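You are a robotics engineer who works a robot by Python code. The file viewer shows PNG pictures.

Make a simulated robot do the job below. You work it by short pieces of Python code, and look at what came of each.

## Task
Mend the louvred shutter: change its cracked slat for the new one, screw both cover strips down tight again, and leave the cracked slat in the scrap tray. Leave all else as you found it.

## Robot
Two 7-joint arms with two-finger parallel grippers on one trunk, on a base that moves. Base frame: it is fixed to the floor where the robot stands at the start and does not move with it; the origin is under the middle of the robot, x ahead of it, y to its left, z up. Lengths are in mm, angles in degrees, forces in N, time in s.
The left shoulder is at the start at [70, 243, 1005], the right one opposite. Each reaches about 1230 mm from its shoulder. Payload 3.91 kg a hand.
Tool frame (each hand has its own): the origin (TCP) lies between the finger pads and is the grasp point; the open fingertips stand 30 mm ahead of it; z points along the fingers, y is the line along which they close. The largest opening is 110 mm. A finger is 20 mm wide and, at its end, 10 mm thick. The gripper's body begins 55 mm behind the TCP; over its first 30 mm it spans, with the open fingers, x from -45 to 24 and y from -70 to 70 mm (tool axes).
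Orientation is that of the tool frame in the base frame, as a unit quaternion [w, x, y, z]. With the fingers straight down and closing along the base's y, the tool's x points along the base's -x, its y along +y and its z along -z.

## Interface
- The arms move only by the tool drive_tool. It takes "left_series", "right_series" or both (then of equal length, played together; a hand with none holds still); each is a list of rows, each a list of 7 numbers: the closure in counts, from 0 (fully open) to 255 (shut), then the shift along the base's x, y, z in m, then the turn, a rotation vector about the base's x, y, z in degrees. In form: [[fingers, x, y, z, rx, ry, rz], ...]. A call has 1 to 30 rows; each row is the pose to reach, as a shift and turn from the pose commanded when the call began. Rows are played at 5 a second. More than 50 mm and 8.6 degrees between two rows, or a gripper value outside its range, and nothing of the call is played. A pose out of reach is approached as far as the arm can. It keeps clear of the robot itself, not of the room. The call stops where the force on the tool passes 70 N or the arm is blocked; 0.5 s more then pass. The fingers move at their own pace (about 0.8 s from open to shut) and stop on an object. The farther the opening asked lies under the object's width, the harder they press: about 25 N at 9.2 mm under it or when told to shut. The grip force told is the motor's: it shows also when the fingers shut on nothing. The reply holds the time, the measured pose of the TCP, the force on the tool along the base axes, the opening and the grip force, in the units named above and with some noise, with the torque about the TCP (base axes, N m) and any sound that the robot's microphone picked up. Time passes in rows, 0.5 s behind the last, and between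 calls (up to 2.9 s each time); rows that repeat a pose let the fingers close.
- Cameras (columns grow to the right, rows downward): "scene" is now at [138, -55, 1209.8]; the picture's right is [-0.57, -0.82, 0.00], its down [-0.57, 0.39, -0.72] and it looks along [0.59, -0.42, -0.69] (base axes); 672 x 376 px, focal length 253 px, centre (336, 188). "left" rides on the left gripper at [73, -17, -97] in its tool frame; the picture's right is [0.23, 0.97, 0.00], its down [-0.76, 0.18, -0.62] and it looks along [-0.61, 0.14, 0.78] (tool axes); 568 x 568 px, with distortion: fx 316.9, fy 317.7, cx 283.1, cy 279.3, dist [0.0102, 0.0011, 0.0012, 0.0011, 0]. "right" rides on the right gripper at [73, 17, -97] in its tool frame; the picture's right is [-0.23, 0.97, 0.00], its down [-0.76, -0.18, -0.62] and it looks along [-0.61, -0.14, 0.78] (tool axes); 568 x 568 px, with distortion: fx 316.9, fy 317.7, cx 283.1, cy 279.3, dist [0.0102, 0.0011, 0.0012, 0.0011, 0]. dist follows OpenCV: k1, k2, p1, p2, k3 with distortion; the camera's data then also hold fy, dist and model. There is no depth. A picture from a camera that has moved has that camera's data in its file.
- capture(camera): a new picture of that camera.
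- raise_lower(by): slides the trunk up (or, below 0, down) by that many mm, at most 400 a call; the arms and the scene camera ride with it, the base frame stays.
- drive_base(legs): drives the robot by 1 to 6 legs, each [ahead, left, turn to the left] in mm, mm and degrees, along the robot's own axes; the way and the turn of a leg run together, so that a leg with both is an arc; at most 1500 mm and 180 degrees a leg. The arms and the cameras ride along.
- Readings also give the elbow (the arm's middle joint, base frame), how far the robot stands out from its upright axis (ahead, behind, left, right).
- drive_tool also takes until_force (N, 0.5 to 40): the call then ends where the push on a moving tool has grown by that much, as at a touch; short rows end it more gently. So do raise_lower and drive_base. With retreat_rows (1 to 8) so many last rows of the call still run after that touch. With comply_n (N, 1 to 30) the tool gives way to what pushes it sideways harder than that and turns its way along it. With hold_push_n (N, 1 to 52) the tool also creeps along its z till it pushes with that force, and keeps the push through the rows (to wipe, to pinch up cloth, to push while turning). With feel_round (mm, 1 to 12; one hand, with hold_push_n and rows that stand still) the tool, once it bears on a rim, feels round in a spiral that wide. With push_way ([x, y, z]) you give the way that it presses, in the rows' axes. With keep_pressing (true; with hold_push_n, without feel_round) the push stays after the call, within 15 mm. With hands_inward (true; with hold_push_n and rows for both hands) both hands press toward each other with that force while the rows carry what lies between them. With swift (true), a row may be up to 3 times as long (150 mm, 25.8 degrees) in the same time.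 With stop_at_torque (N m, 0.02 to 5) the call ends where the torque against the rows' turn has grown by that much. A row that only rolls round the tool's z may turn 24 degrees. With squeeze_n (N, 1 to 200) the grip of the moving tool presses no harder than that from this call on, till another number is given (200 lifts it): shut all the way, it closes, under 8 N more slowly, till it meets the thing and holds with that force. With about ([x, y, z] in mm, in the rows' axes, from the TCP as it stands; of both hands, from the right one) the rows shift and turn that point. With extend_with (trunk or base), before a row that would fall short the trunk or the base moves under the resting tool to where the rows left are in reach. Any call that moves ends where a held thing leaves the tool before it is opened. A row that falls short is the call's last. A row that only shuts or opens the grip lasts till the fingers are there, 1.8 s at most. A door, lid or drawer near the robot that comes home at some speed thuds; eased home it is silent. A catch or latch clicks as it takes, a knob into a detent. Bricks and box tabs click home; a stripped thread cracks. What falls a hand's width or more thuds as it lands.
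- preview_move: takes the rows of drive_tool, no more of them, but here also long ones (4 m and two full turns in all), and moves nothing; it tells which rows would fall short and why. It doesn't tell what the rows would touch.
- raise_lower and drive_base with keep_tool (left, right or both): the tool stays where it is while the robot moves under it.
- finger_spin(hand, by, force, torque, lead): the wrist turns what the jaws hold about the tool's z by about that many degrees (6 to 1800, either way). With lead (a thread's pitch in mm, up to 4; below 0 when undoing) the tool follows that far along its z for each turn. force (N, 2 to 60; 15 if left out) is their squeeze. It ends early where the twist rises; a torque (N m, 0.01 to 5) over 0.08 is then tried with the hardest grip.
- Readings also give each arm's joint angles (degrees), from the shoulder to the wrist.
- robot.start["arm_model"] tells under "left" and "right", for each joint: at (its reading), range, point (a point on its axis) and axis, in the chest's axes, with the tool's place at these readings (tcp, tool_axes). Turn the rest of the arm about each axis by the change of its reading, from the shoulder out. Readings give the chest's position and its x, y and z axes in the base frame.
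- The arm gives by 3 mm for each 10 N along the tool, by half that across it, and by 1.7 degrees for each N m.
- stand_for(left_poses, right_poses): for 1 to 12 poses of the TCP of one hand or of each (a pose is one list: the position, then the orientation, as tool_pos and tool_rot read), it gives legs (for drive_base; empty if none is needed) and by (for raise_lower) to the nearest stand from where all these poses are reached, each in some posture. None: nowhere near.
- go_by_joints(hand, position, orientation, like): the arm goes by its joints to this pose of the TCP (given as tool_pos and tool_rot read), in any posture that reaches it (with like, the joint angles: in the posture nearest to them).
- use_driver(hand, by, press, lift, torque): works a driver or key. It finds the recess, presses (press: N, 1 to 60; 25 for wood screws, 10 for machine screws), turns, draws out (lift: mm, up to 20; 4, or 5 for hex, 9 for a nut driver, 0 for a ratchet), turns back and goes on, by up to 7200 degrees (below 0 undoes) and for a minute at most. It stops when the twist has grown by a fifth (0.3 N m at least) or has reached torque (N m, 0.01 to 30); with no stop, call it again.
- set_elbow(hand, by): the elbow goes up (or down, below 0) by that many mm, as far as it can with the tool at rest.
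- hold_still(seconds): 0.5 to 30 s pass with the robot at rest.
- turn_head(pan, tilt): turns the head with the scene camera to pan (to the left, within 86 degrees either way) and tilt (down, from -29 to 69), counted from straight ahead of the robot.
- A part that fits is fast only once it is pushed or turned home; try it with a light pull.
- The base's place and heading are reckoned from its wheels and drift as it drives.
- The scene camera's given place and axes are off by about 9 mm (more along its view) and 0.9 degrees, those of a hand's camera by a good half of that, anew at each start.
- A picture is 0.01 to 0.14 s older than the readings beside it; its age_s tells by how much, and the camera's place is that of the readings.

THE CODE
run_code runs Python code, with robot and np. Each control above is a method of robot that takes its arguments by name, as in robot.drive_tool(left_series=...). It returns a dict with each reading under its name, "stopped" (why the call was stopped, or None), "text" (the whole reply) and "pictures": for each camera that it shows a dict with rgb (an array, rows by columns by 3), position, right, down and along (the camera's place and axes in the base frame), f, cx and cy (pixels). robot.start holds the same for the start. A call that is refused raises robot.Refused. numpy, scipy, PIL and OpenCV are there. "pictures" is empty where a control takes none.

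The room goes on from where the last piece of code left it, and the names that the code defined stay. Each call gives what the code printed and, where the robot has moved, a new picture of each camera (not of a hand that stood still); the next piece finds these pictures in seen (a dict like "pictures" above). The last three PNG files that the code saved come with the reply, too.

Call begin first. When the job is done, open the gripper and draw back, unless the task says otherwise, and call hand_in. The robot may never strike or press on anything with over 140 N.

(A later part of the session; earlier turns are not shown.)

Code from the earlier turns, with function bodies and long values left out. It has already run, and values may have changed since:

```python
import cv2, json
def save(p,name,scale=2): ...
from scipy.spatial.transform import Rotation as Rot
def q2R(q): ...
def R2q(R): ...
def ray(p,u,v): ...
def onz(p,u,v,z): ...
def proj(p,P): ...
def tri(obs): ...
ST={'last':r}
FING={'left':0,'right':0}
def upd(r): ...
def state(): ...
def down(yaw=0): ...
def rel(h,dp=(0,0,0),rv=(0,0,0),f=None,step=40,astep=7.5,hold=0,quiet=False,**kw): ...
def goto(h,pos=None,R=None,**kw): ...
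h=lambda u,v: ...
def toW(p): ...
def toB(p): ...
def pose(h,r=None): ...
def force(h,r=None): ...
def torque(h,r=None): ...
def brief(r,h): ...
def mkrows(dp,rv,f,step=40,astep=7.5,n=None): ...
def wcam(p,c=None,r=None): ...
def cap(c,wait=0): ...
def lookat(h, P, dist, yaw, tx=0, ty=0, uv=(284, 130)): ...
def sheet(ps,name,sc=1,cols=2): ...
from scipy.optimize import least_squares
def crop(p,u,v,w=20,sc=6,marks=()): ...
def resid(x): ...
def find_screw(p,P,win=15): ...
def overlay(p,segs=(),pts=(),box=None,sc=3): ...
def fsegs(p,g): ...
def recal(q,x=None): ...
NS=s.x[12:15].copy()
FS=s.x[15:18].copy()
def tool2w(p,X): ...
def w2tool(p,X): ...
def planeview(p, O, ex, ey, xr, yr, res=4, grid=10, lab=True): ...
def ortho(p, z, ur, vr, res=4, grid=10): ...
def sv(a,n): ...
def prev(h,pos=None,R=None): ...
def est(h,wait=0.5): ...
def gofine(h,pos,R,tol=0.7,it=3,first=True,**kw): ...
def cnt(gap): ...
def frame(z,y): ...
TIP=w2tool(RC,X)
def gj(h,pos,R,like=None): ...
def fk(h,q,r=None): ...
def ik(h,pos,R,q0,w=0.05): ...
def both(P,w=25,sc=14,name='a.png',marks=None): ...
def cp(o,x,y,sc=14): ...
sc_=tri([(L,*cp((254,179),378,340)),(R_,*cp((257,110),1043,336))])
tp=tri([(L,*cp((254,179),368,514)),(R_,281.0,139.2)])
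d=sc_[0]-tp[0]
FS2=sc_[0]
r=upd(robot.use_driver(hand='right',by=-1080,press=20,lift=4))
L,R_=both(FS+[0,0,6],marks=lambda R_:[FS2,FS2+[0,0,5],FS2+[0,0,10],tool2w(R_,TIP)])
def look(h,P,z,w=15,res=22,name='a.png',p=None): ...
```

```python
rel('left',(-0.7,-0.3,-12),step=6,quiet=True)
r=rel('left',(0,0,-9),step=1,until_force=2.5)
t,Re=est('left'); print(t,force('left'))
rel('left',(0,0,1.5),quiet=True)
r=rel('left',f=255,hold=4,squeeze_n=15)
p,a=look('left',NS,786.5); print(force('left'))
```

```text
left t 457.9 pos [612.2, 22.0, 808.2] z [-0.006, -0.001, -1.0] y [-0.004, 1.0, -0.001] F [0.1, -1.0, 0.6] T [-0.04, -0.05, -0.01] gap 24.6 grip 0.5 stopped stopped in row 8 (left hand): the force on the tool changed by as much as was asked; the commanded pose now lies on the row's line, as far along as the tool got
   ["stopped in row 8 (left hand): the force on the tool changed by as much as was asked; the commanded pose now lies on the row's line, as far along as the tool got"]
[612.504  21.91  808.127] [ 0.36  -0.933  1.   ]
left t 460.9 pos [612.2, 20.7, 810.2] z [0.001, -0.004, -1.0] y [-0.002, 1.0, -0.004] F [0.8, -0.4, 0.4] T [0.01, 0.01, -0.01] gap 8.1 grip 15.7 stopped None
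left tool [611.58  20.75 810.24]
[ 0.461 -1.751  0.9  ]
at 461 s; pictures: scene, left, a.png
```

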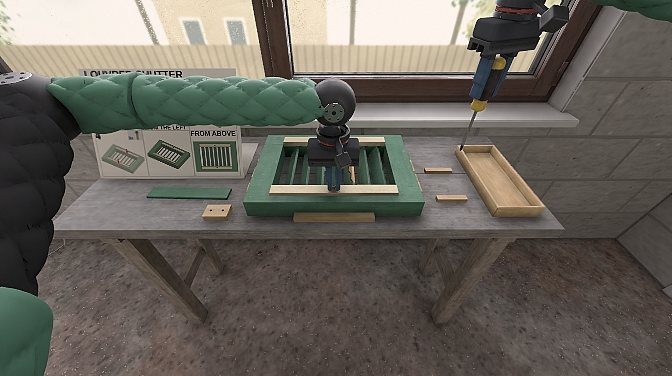

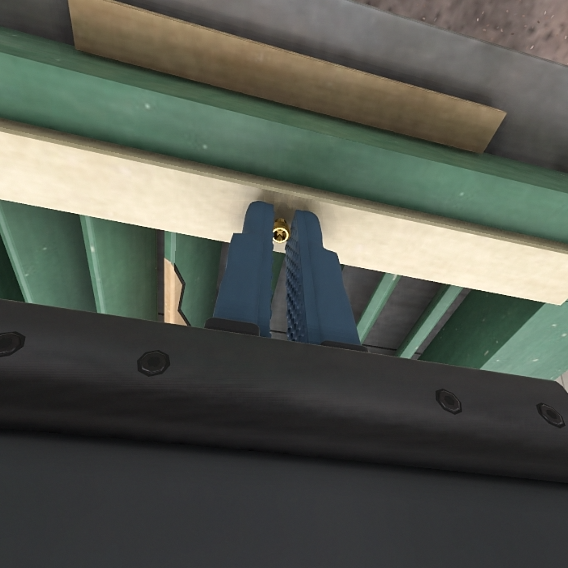

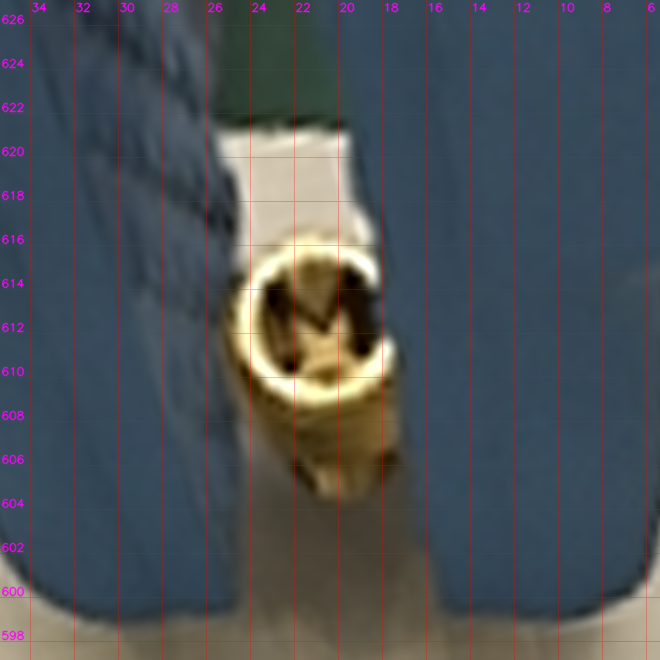

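```python
r=rel('left',(0,0,4),step=0.8,until_force=3)
p,a=look('left',NS,786.5); print(force('left'))
```

```text
left t 462.6 pos [612.2, 20.7, 810.2] z [0.001, -0.004, -1.0] y [-0.002, 1.0, -0.004] F [1.2, -1.4, 1.1] T [-0.04, -0.05, -0.01] gap 8.1 grip 15.9 stopped stopped in row 3 (left hand): the force on the tool changed by as much as was asked; the commanded pose now lies on the row's line, as far along as the tool got
   ["stopped in row 3 (left hand): the force on the tool changed by as much as was asked; the commanded pose now lies on the row's line, as far along as the tool got"]
left tool [611.68  20.77 810.26]
[-3.036 -0.743  0.6  ]
at 463 s; pictures: scene, a.png
```

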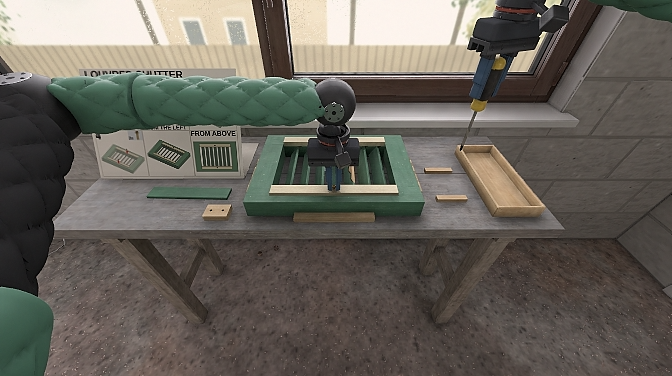

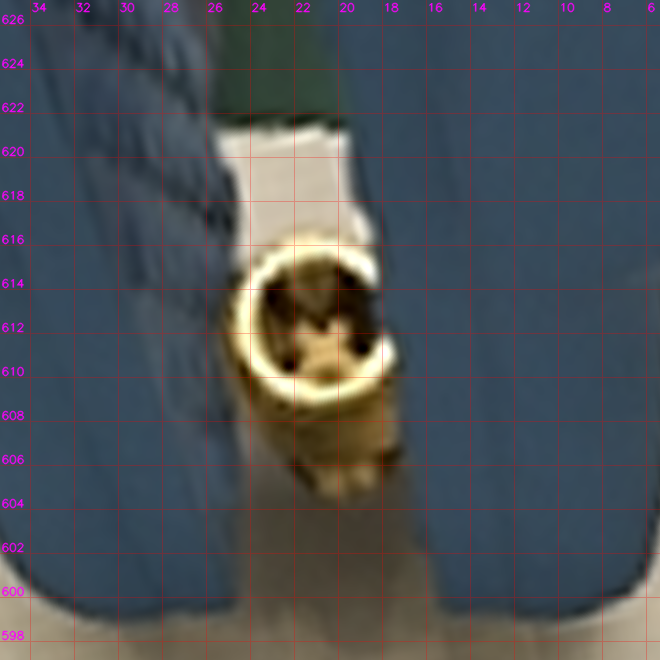

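```python
r=upd(robot.finger_spin(hand='left',by=-720,force=15,lead=-2.0)); brief(r,'left'); print(r['left_joint angles'])
p,a=look('left',NS,pose('left')[0][2]-23.5)
```

```text
left t 489.5 pos [613.8, 21.9, 817.1] z [-0.002, -0.001, -1.0] y [-0.87, 0.493, 0.001] F [1.5, 0.4, -0.1] T [0.02, -0.0, -0.01] gap 8.1 grip 19.1 stopped it has come off its thread and is still held
   ['fingers rolled: -420.0', 'strokes: 3', 'stopped: it has come off its thread and is still held']
[81.0, 32.9, -76.5, 121.2, 87.5, -101.1, 147.3]
left tool [613.13  22.25 817.1 ]
at 490 s; pictures: scene, left, a.png
```

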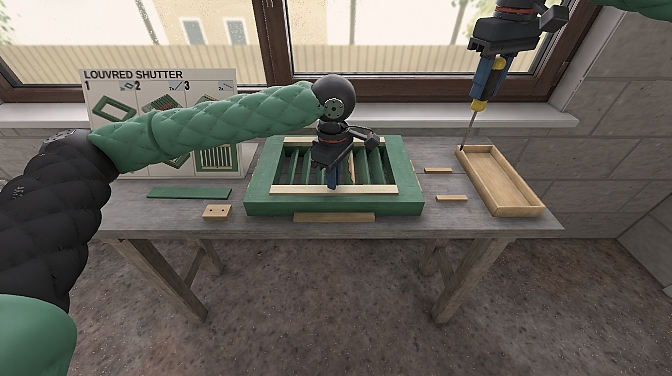

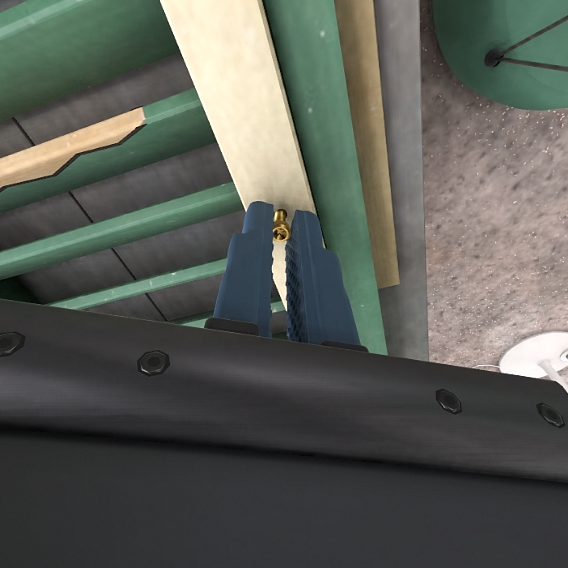

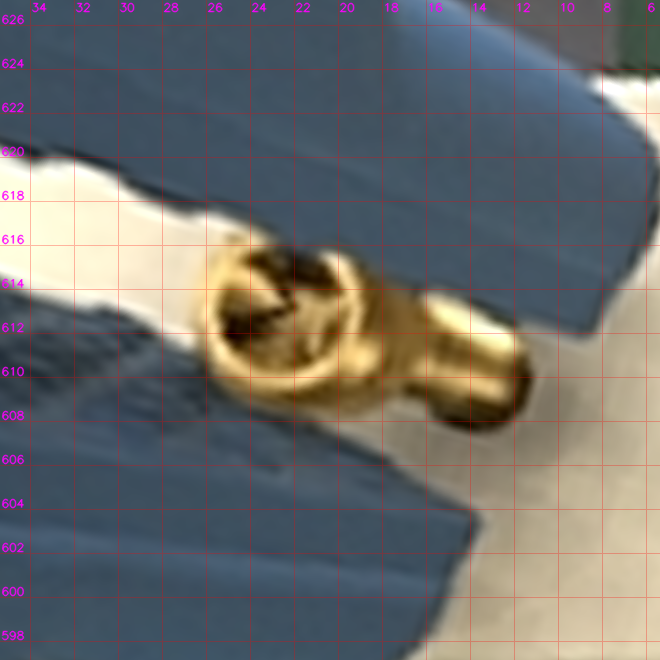

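```python
r=rel('left',(0,0,25),step=2,until_force=4)
L=cap('left',0.5)
def tview(p,name=None,z=(15,60),x=(-15,15),res=16):
    t,R=p['tool_est']; M=R.as_matrix()
    a=planeview(p,t,M[:,1],M[:,2],x,z,res,2)
    if name: sv(a,name)
    return a
tview(L,'a.png')
sv(crop(L,282,200,45,10),'b.png')
```

```text
left t 492.9 pos [613.0, 21.3, 841.4] z [-0.002, -0.001, -1.0] y [-0.87, 0.493, 0.001] F [0.4, -0.6, -0.2] T [-0.02, 0.02, 0.03] gap 8.1 grip 18.9 stopped None
at 493 s; pictures: scene, left, a.png, b.png
```

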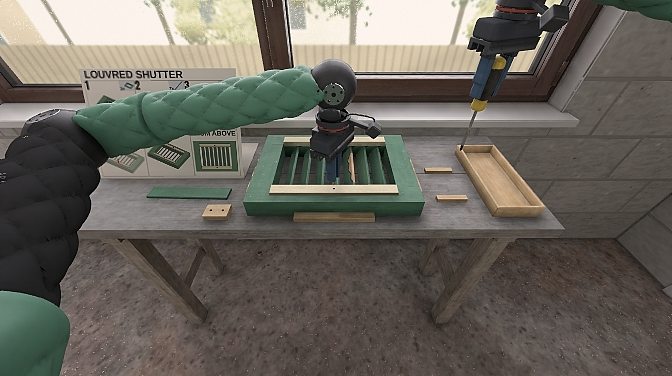

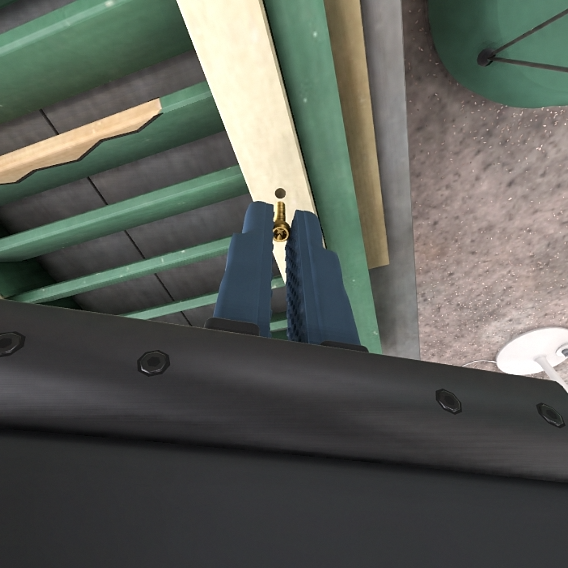

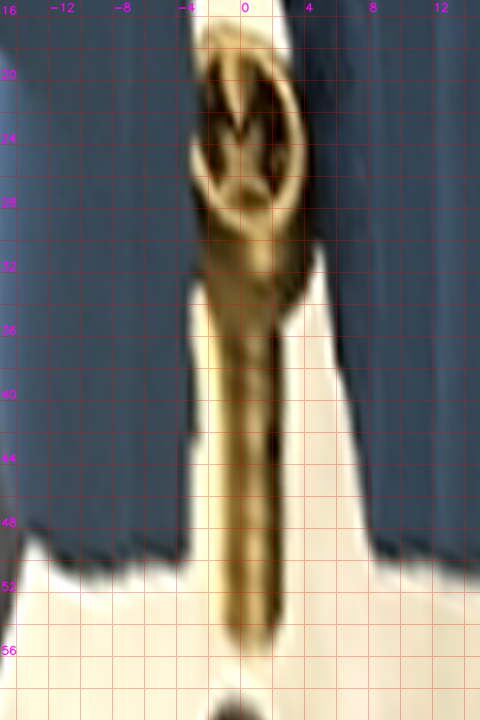

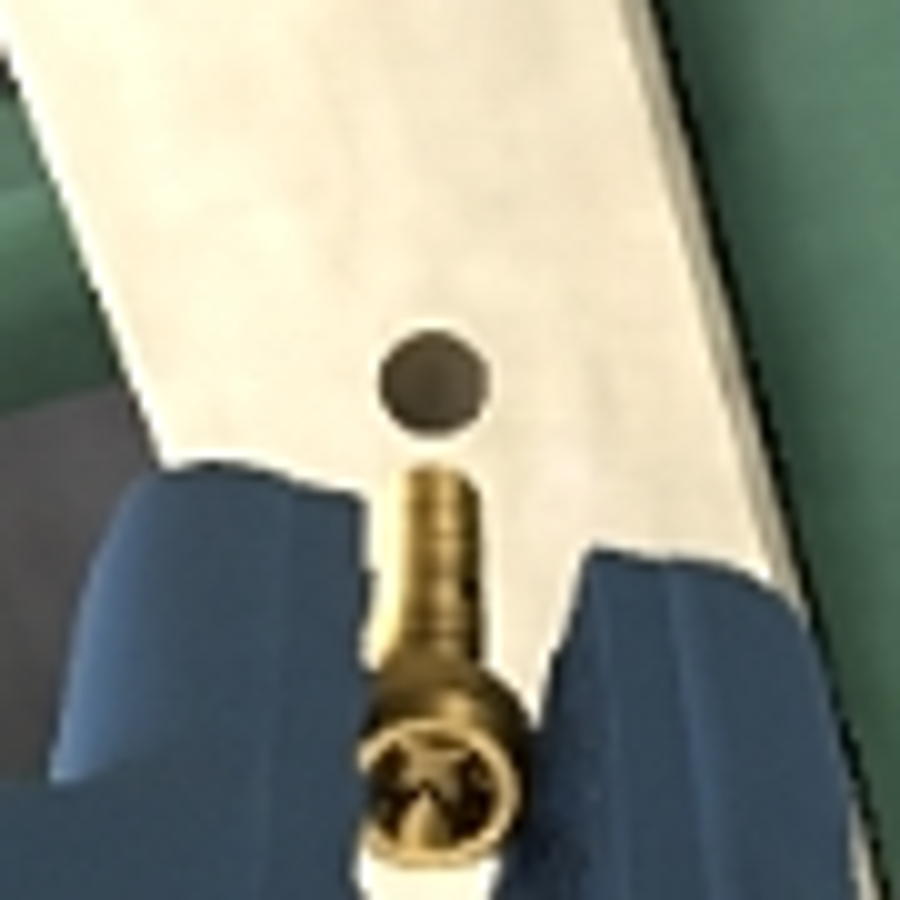

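```python
def find_hole(p,P,z,rad=7,thr=0.55,show=None):
    res=10; a=ortho(p,z,(P[0]-rad,P[0]+rad),(P[1]-rad,P[1]+rad),res,0)
    g=a.astype(np.float32).mean(2); bg=np.percentile(g,70); lo=np.percentile(g,5)
    m=(g<lo+(bg-lo)*thr).astype(np.uint8)
    n,lab,st,ce=cv2.connectedComponentsWithStats(m)
    c=np.array([rad*res,rad*res]); i=min([i for i in range(1,n) if st[i,4]>300],key=lambda i:np.linalg.norm(ce[i]-c))
    pts=np.argwhere(lab==i)[:,::-1].astype(np.float32); (x,y),rr=cv2.minEnclosingCircle(pts)
    return np.array([P[0]+rad-y/res,P[1]+rad-x/res,z]),2*rr/res
SZ=778.0
H,dia=find_hole(L,NS,SZ); print(H,dia,w2tool(L,H)); SOFF=w2tool(L,H)[:2]
rel('left',(0,0,30),quiet=True)
H1=np.array([576.9,300.4,737]); H2=np.array([576.8,330.3,737])
goto('left',(577,300,860),down(0),quiet=True)
p=gofine('left',H1+[0,0,65],down(0),it=2)
H,dia=find_hole(p,H1,737); print(H,dia,w2tool(p,H))
sv(crop(p,282,200,45,10),'b.png')
```

```text
[611.954  21.908 778.   ] 5.986526870727539 [ 0.395  0.196 64.647]
left at [577.6, 299.9, 803.1] err [-0.7, 0.5, -1.1] [0.2, 0.17, -0.14] F [0.5, -0.2, -0.2] gap 8.1
[577.012 300.138 737.   ] 6.719610595703125 [ 0.743  0.495 66.067]
at 500 s; pictures: scene, left, b.png
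```

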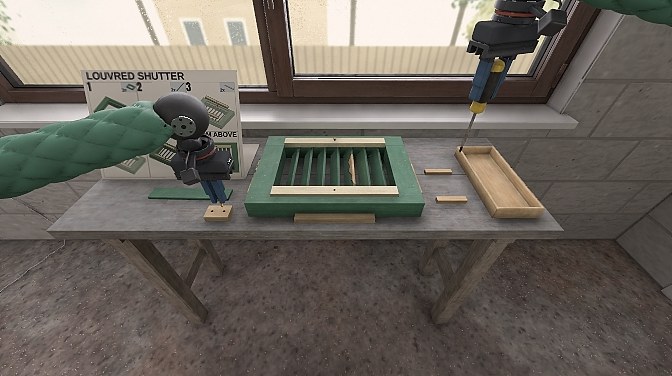

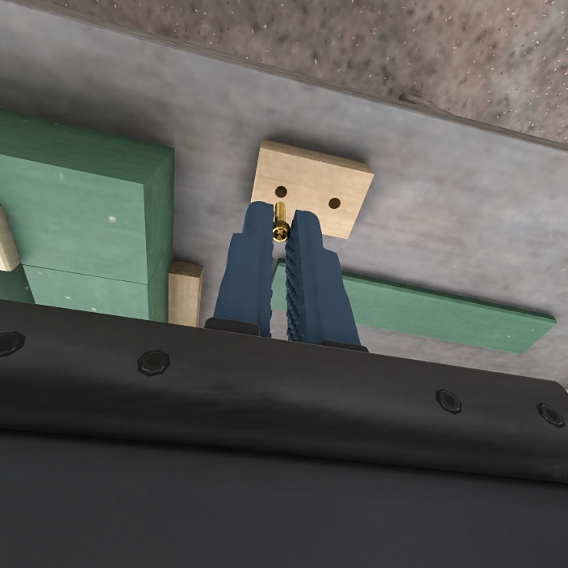

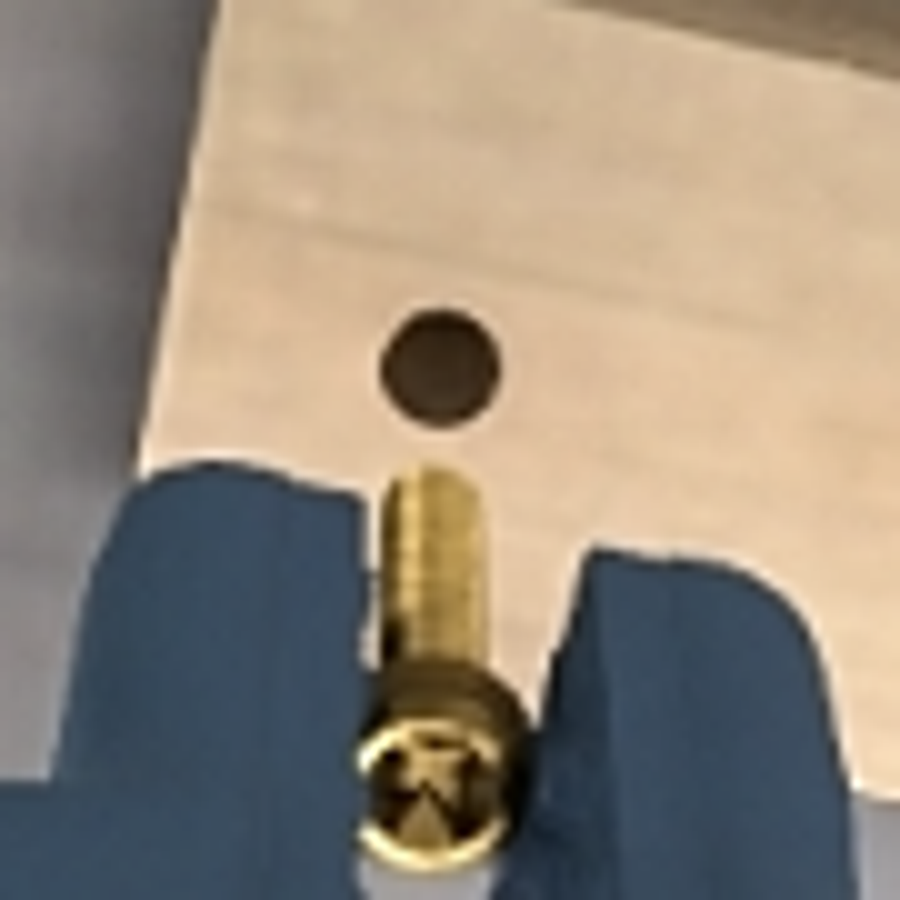

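```python
rel('left',(-0.4,0.3,-9),step=3,quiet=True)
r=rel('left',(0,0,-24),step=1.2,until_force=2.5)
t,Re=est('left'); print(t,'tip z',t[2]-52)
sv(crop(ST['pic_left'],282,200,45,10),'b.png')
```

```text
left t 505.1 pos [576.3, 300.2, 772.5] z [0.005, -0.005, -1.0] y [-0.004, 1.0, -0.005] F [0.6, -0.7, 1.4] T [0.03, -0.01, -0.02] gap 8.1 grip 19.2 stopped stopped in row 20 (left hand): the force on the tool changed by as much as was asked; the commanded pose now lies on the row's line, as far along as the tool got
   ["stopped in row 20 (left hand): the force on the tool changed by as much as was asked; the commanded pose now lies on the row's line, as far along as the tool got"]
[576.235 300.612 772.765] tip z 720.7651335505892
at 506 s; pictures: scene, left, b.png
```

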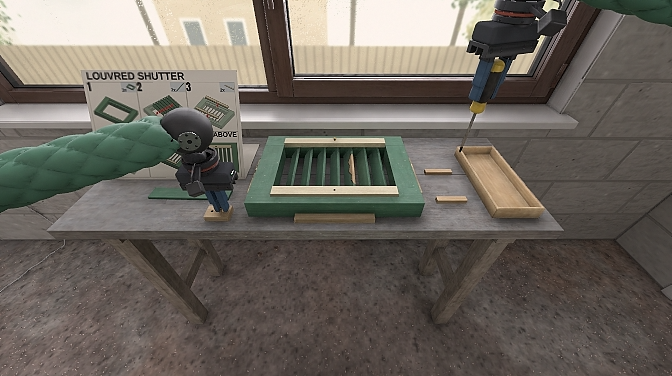

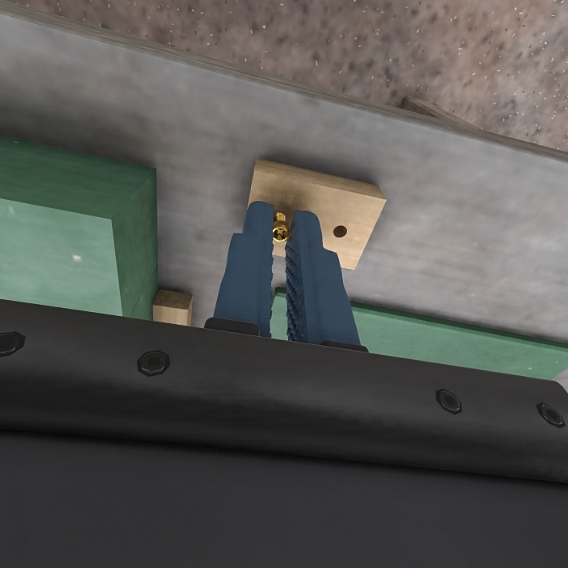

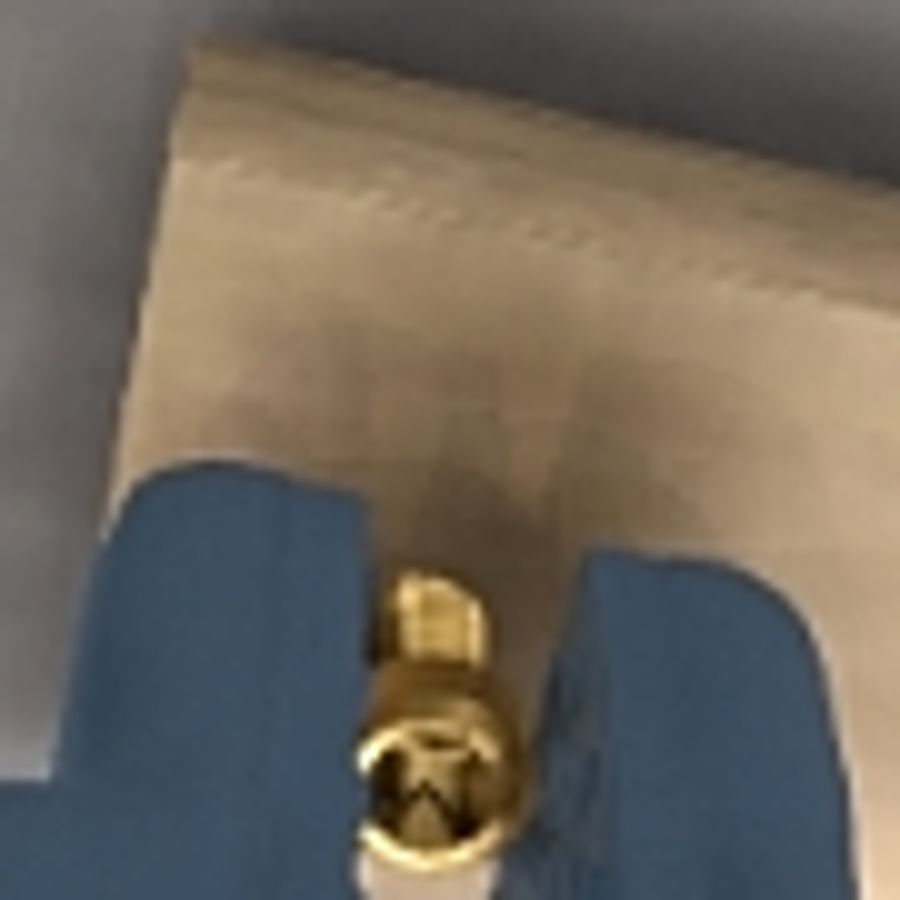

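```python
rel('left',f=cnt(20),hold=3,quiet=True)
rel('left',(0,0,25),step=6,quiet=True)
L=cap('left',0.5); sv(crop(L,300,200,60,7),'b.png')
rel('left',(0,0,70),quiet=True)
goto('left',(640,100,880),down(0),quiet=True)
goto('left',(844,22,860),down(0),quiet=True)
p=gofine('left',(844.7,21.5,825),down(0),it=2)
p,a=look('left',FS2,787.5)
```

```text
left at [844.2, 21.8, 824.2] err [0.5, -0.3, 0.8] [-0.27, 0.06, -0.01] F [0.3, -0.7, 0.3] gap 20.0
left tool [844.22  21.78 824.3 ]
at 517 s; pictures: scene, left, b.png, a.png
```

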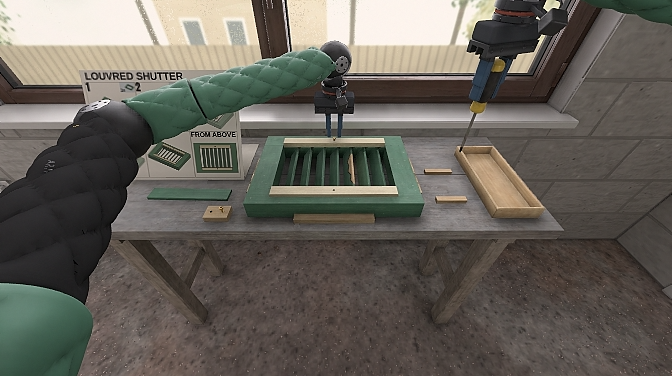

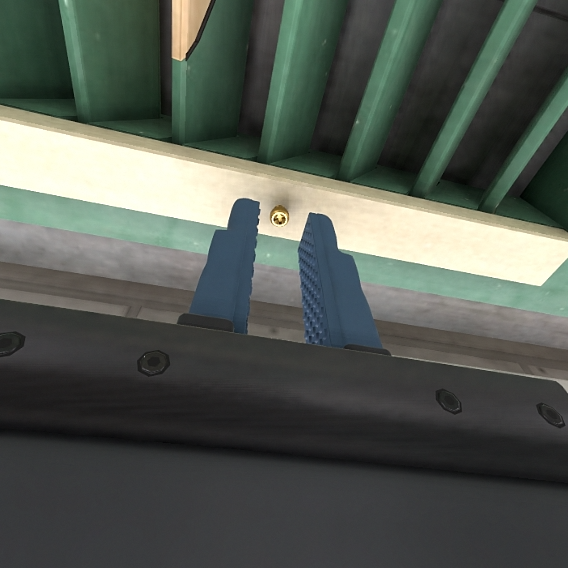

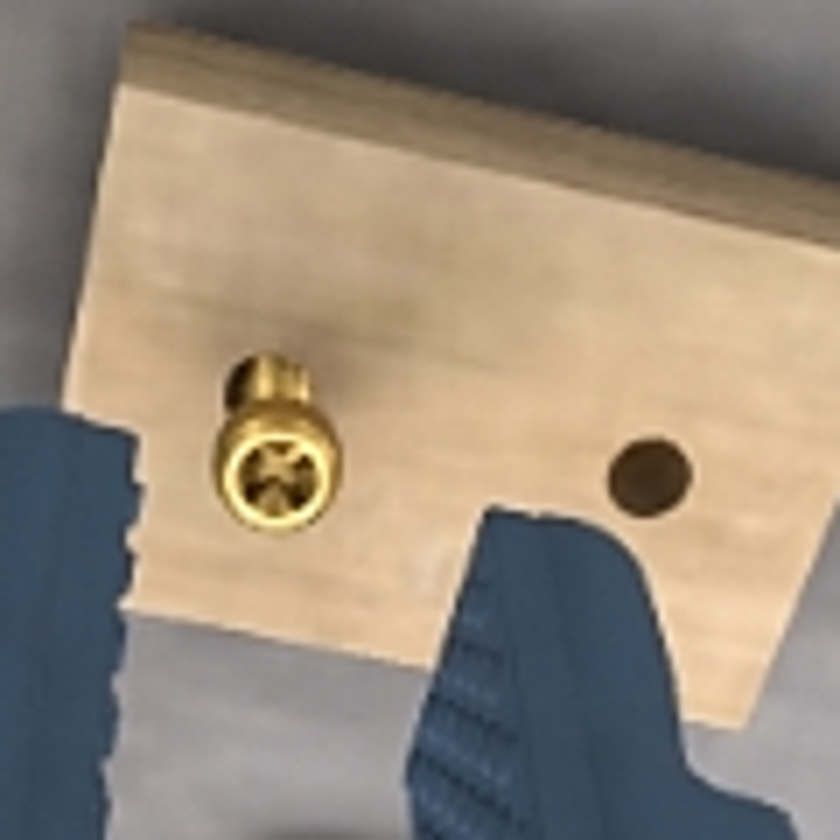

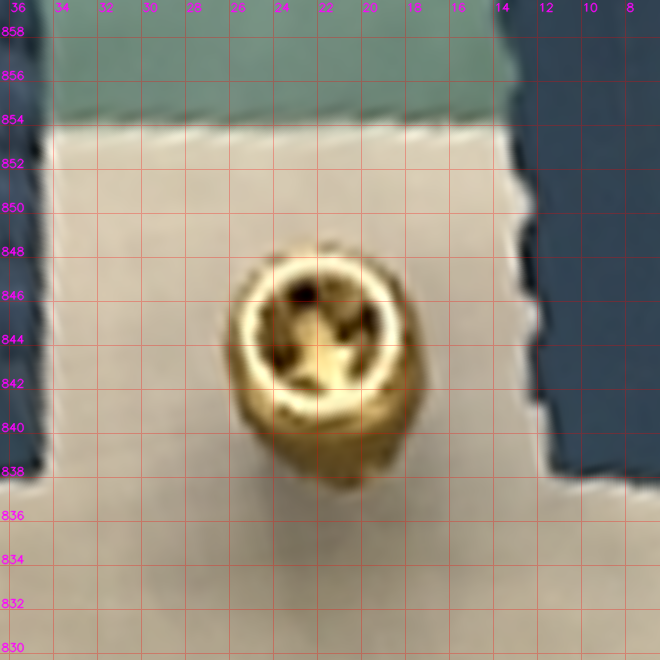

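```python
rel('left',(0.2,0,-11),step=6,quiet=True)
r=rel('left',(0,0,-9),step=1,until_force=2.5)
t,Re=est('left'); print(t,force('left'))
rel('left',(0,0,1.5),quiet=True)
r=rel('left',f=255,hold=4,squeeze_n=15)
r=upd(robot.finger_spin(hand='left',by=-900,force=15,lead=-2.0)); brief(r,'left'); print(r['left_joint angles'])
L=cap('left',0.5); sv(crop(L,282,200,45,10),'b.png')
```

```text
left t 520.3 pos [842.8, 20.3, 807.3] z [0.001, 0.004, -1.0] y [-0.0, 1.0, 0.004] F [0.4, 0.7, 1.4] T [0.02, 0.02, -0.03] gap 20.0 grip 0.0 stopped stopped in row 9 (left hand): the force on the tool changed by as much as was asked; the commanded pose now lies on the row's line, as far along as the tool got
   ["stopped in row 9 (left hand): the force on the tool changed by as much as was asked; the commanded pose now lies on the row's line, as far along as the tool got"]
[842.978  20.453 807.768] [0.151 0.165 1.1  ]
left t 523.1 pos [842.4, 21.3, 810.4] z [-0.003, 0.004, -1.0] y [-0.0, 1.0, 0.004] F [-0.7, 3.0, 1.4] T [0.1, 0.01, 0.0] gap 8.0 grip 15.6 stopped None
left t 561.9 pos [845.3, 24.1, 819.6] z [0.0, 0.0, -1.0] y [-0.846, 0.533, 0.0] F [-0.9, -0.2, -0.1] T [-0.0, 0.03, 0.0] gap 8.0 grip 18.2 stopped the arm was blocked; the commanded pose is now the measured one
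   ['the left forearm leant on something, up to 45 N', 'stops so far: 1', 'stopped: the arm was blocked; the commanded pose is now the measured one', 'fingers rolled: -581.0', 'strokes: 5']
[67.2, 18.2, -52.7, 88.8, 64.6, -116.6, 114.8]
at 562 s; pictures: scene, left, b.png
```

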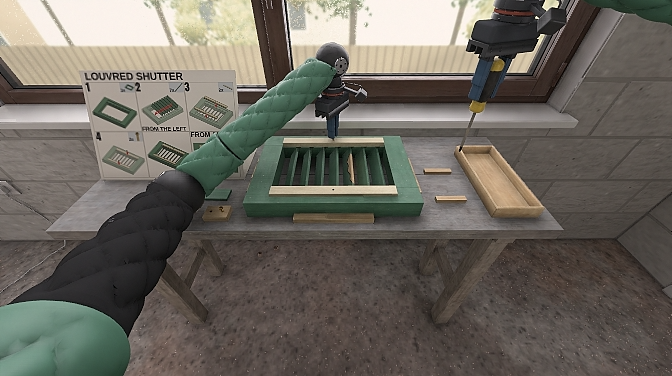

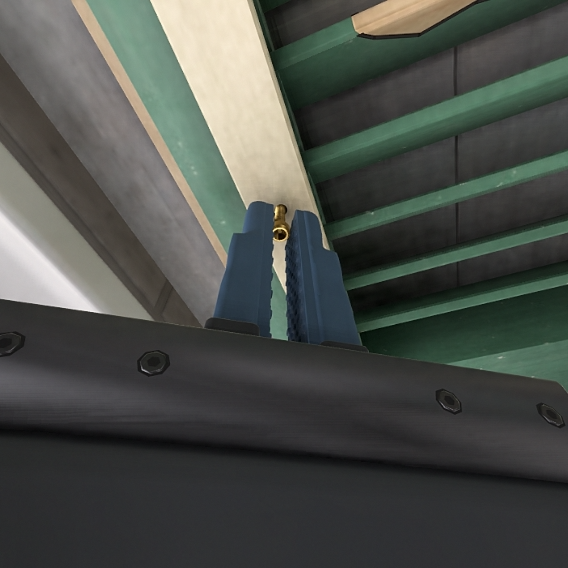

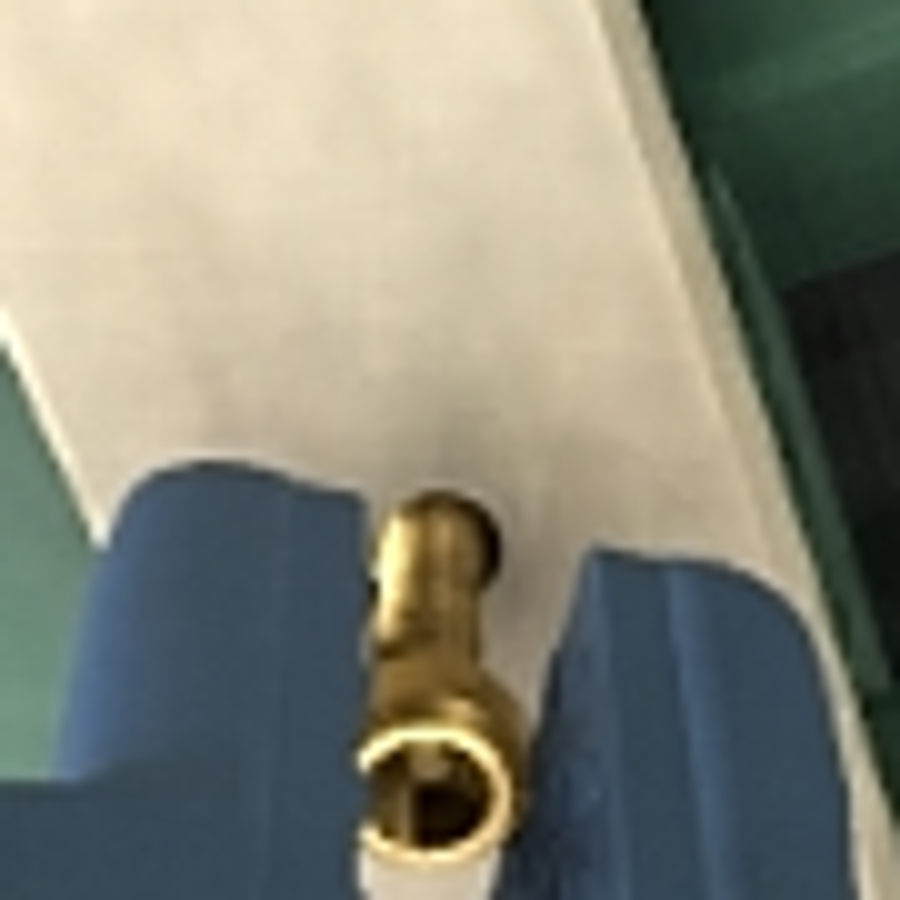

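```python
r=state(); print(r['text'])
P,R,pts=fk('left',r['left_joint angles']); print(np.round(pts), toW(r['left_elbow']))
r=upd(robot.set_elbow(hand='left',by=150)); brief(r,'left'); print(r['left_joint angles'],toW(r['left_elbow']))
S=cap('scene'); save(S,'a.png')
```

```text
t: 562.9
left_tool_pos: [799.4, -126.8, 819.7]
left_tool_rot: [0.0, -0.315, 0.949, -0.001]
left_wrist_force: [-0.6, -0.2, -0.3]
left_mean force: [-0.55, -0.11, -0.37]
left_torque: [-0.05, 0.01, -0.01]
left_finger_gap: 8.0
left_grasp_force: 18.7
left_joint angles: [67.2, 18.2, -52.6, 88.8, 64.6, -116.6, 114.7]
left_elbow: [668.1, 316.7, 802.1]
right_tool_pos: [506.7, -338.4, 1029.1]
right_tool_rot: [0.0, 0.01, 1.0, 0.0]
right_wrist_force: [0.6, 0.1, -0.5]
right_mean force: [-0.15, -0.4, -0.84]
right_torque: [0.01, 0.04, -0.01]
right_finger_gap: 29.0
right_grasp_force: 24.5
right_joint angles: [116.2, 58.3, -93.8, 116.3, 110.1, -100.3, 39.6]
right_elbow: [94.1, -609.6, 1123.6]
the left forearm leant on something, up to 12 N
trunk travel left (down, up): [-431.0, 509.0]
robot x, y, heading: [2.2, 154.6, -20.8]
stands out: [907.0, 270.0, 477.0, 771.0]
chest position: [13.8, 150.2, 985.6]
chest axes: [[0.9344, -0.356, -0.0088], [0.356, 0.9345, 0.0034], [0.007, -0.0063, 1.0]]
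head pan, tilt: [0.0, 42.0]
stops so far: 1
[[  72.  158.  987.]
 [  71.  244.  987.]
 [ 213.  296.  927.]
 [ 562.  387.  806.]
 [ 671.  281.  865.]
 [ 836.   27. 1019.]
 [ 837.   27.  964.]] [563.229 390.652 802.1  ]
left t 564.6 pos [846.2, 24.6, 821.1] z [0.0, 0.0, -1.0] y [-0.845, 0.534, 0.0] F [0.1, -0.5, 0.1] T [-0.0, 0.03, 0.03] gap 8.0 grip 18.3 stopped None
   ['the left forearm leant on something, up to 12 N', 'stops so far: 1']
[86.8, 25.8, -81.6, 88.9, 86.5, -96.6, 120.2] [574.092 449.724 960.   ]
at 565 s; pictures: scene, a.png
```

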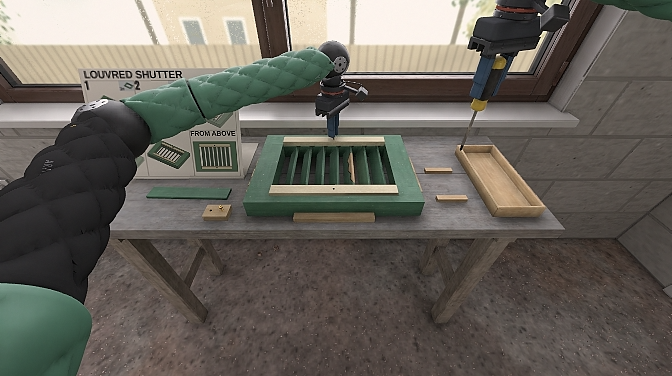

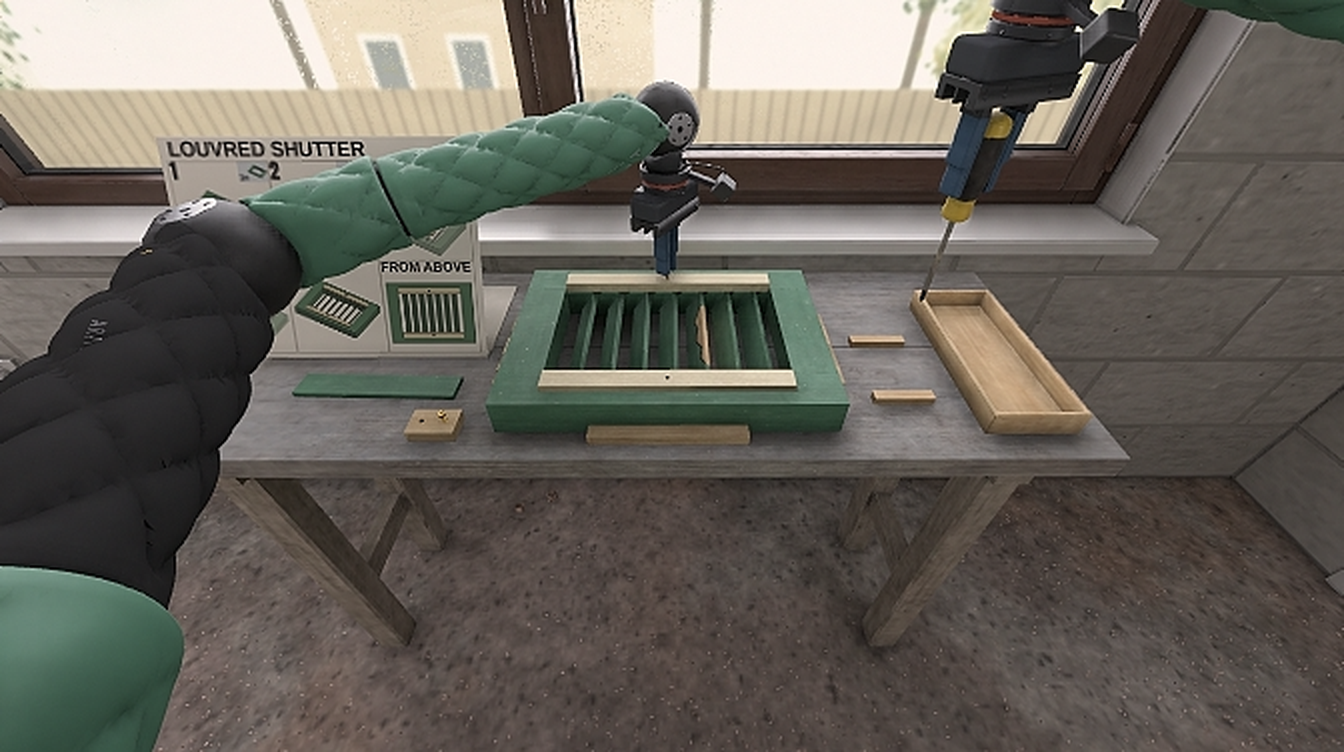

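```python
r=state(); brief(r,'left')
r=rel('left',(0,0,22),step=1.5,until_force=4)
L=cap('left',0.5); sv(crop(L,282,200,45,10),'b.png'); print(toW(r['left_elbow']))
```

```text
left t 565.1 pos [845.8, 24.4, 821.1] z [0.0, 0.0, -1.0] y [-0.845, 0.534, 0.0] F [-0.7, -0.3, 0.1] T [-0.01, 0.01, -0.01] gap 8.0 grip 18.7 stopped None
   ['stops so far: 1']
left t 568.6 pos [846.5, 24.9, 841.6] z [0.0, 0.0, -1.0] y [-0.845, 0.534, 0.0] F [0.3, -0.3, -0.5] T [-0.03, -0.03, 0.01] gap 8.0 grip 18.6 stopped None
   ['stops so far: 1']
[575.809 448.885 969.1  ]
at 569 s; pictures: scene, left, b.png
```

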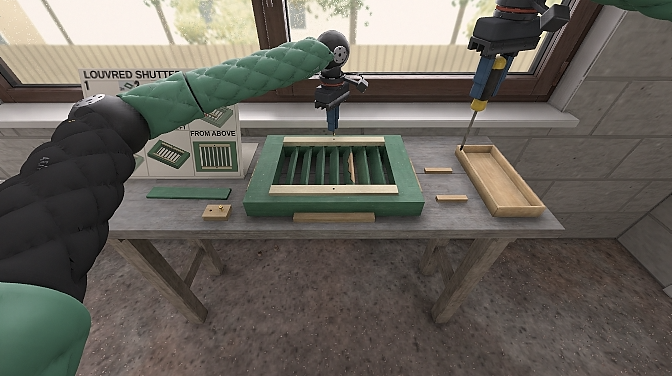

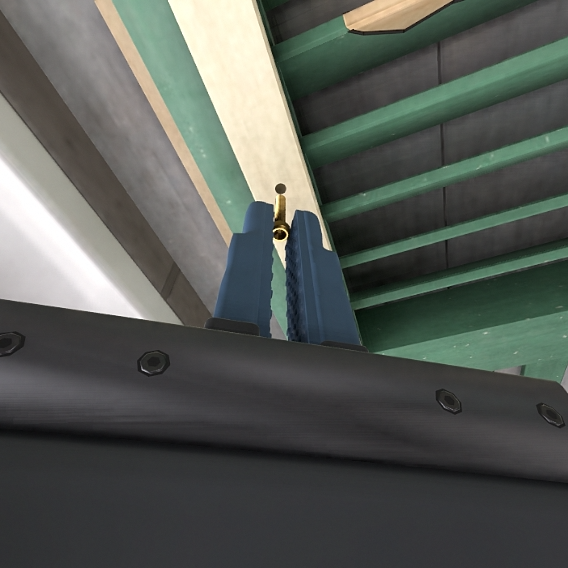

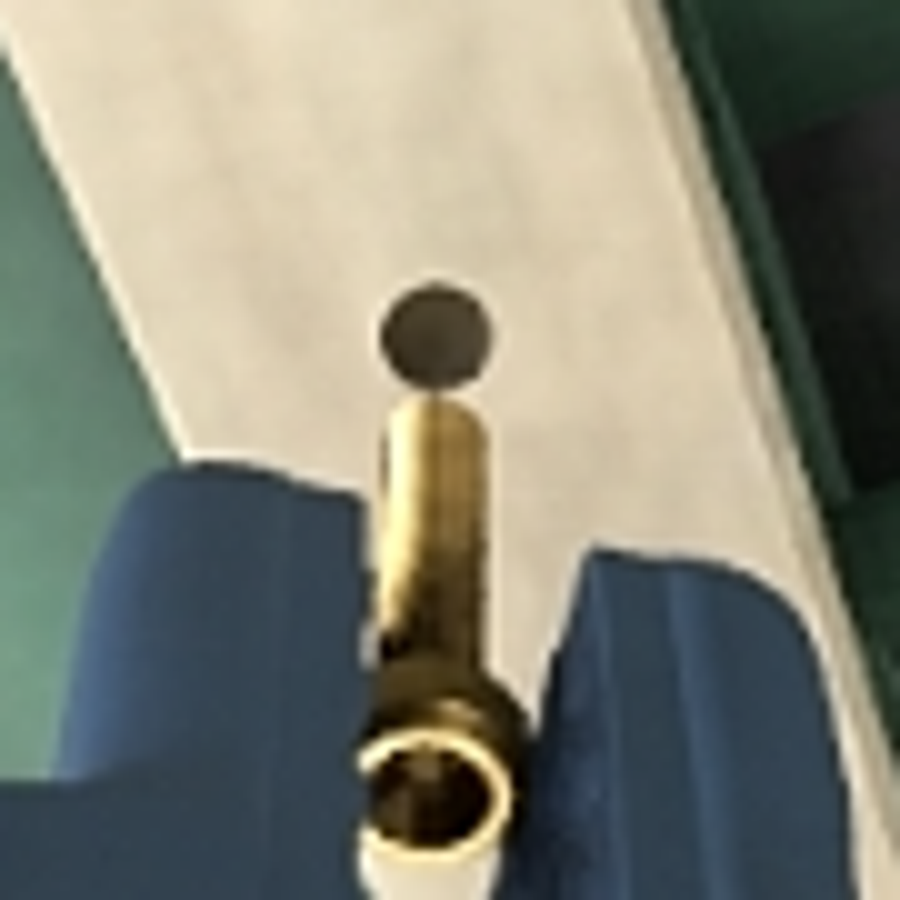

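```python
H,dia=find_hole(L,FS2,SZ); print(H,dia,w2tool(L,H))
rel('left',(0,0,45),quiet=True)
goto('left',(640,100,890),down(0),quiet=True)
Rs=down(0)*Rot.from_euler('y',-8.4,degrees=True); stip=np.array([4.5,0.2,51.5])
goto('left',(577,330,870),Rs,quiet=True)
p=gofine('left',H2+[0,0,9]-Rs.apply(stip),Rs,it=2)
H,dia=find_hole(p,H2,737); print(H,dia,tool2w(p,stip), toW(ST['last']['left_elbow']))
print(find_hole(p,H2,737))
sv(overlay(p,[(H,H+[0,0,35])],[tool2w(p,stip)],box=(200,150,340,260),sc=8),'b.png')
```

```text
[846.338  23.722 778.   ] 10.255262756347657 [ 1.238 -0.102 63.462]
left at [574.8, 331.4, 797.7] err [-1.0, -1.3, -0.1] [0.05, 0.27, 0.09] F [0.0, 0.4, 0.1] gap 8.0
[576.95 330.25 737.  ] 6.718650817871094 [578.077 331.507 746.099] [266.866 749.524 950.   ]
(array([576.95, 330.25, 737.  ]), 6.718650817871094)
at 577 s; pictures: scene, left, b.png
```

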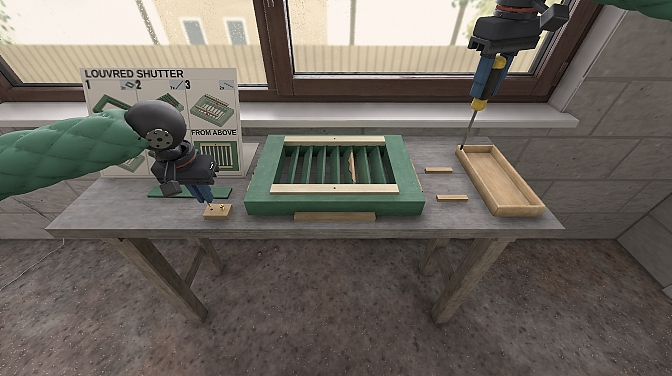

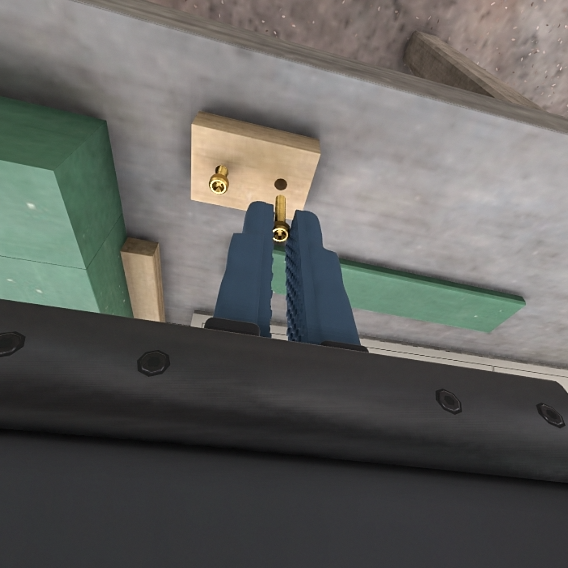

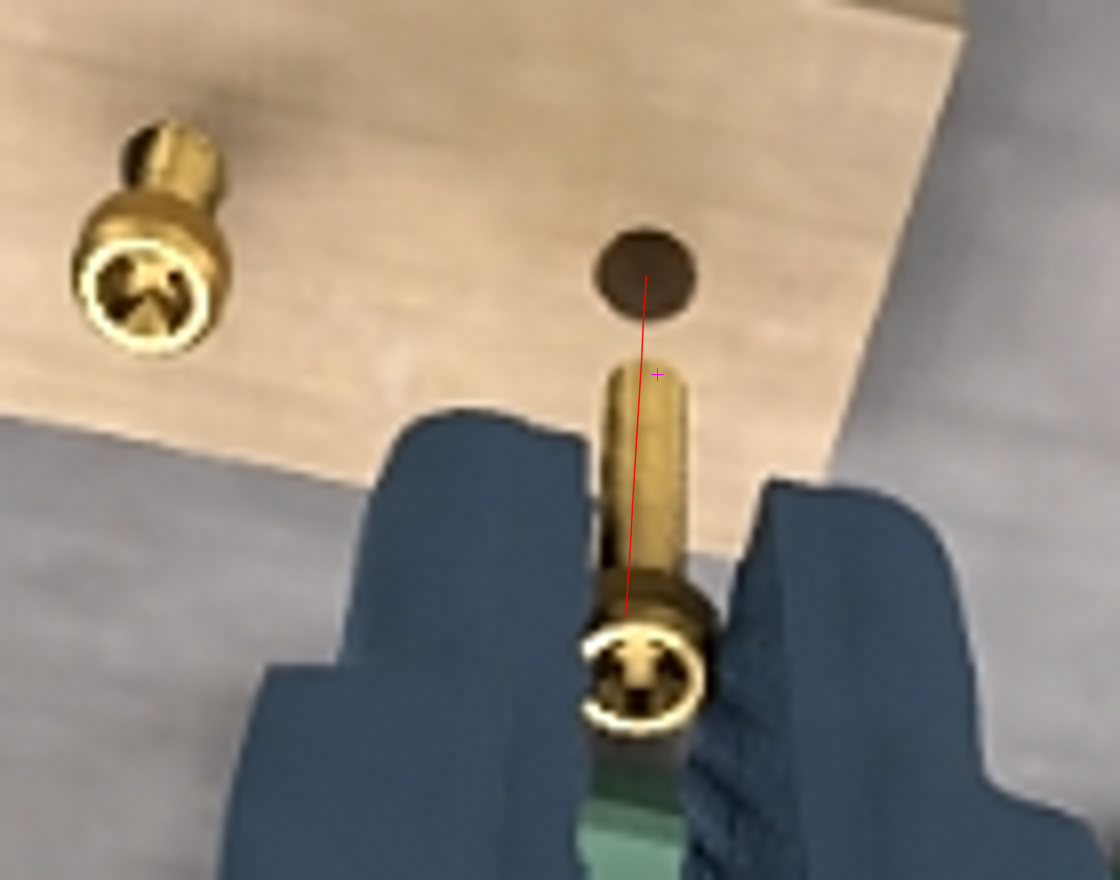

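```python
ref=proj(p,tool2w(p,(0.4,0.2,52)))[0]; print(ref, proj(p,tool2w(p,stip))[0], proj(p,tool2w(p,(0.4,0.2,23)))[0])
# reference picture: tip edge (280.1,200.9); now edge:
edge=np.array([200+645/8-0.5,150+360/8-0.5]); print(edge)
tgt=edge+(ref-np.array([280.1,200.9]))
def f(x):
    d=np.array([x[0],x[1],0]); d[2]=np.sqrt(29**2-x[0]**2-x[1]**2)
    return proj(p,tool2w(p,np.array([0.1,0.2,23])+d))[0]-tgt
x=least_squares(f,[4,0]).x; stip=np.array([0.1+x[0],0.2+x[1],23+np.sqrt(29**2-x@x)]); print(stip)
d=H-tool2w(p,stip); print(d)
rel('left',(d[0],d[1],-4),quiet=True)
r=rel('left',(0,0,-24),step=1.2,until_force=2.5)
t,Re=est('left'); print(t,'tip',tool2w(ST['pic_left'],stip))
sv(crop(ST['pic_left'],282,200,45,10),'b.png')
```

```text
[279.883 203.409] [281.721 196.27 ] [279.954 232.996]
[280.125 194.5  ]
[ 3.818 -0.56  51.751]
[-1.837 -0.496 -8.955]
left t 581.5 pos [570.8, 329.8, 773.8] z [0.154, 0.0, -0.988] y [0.001, 1.0, 0.0] F [0.9, 0.0, 1.1] T [0.02, -0.03, 0.0] gap 8.0 grip 18.8 stopped stopped in row 18 (left hand): the force on the tool changed by as much as was asked; the commanded pose now lies on the row's line, as far along as the tool got
   ['stops so far: 1', "stopped in row 18 (left hand): the force on the tool changed by as much as was asked; the commanded pose now lies on the row's line, as far along as the tool got"]
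[573.021 329.865 774.042] tip [577.07  329.278 722.309]
at 582 s; pictures: scene, left, b.png
```

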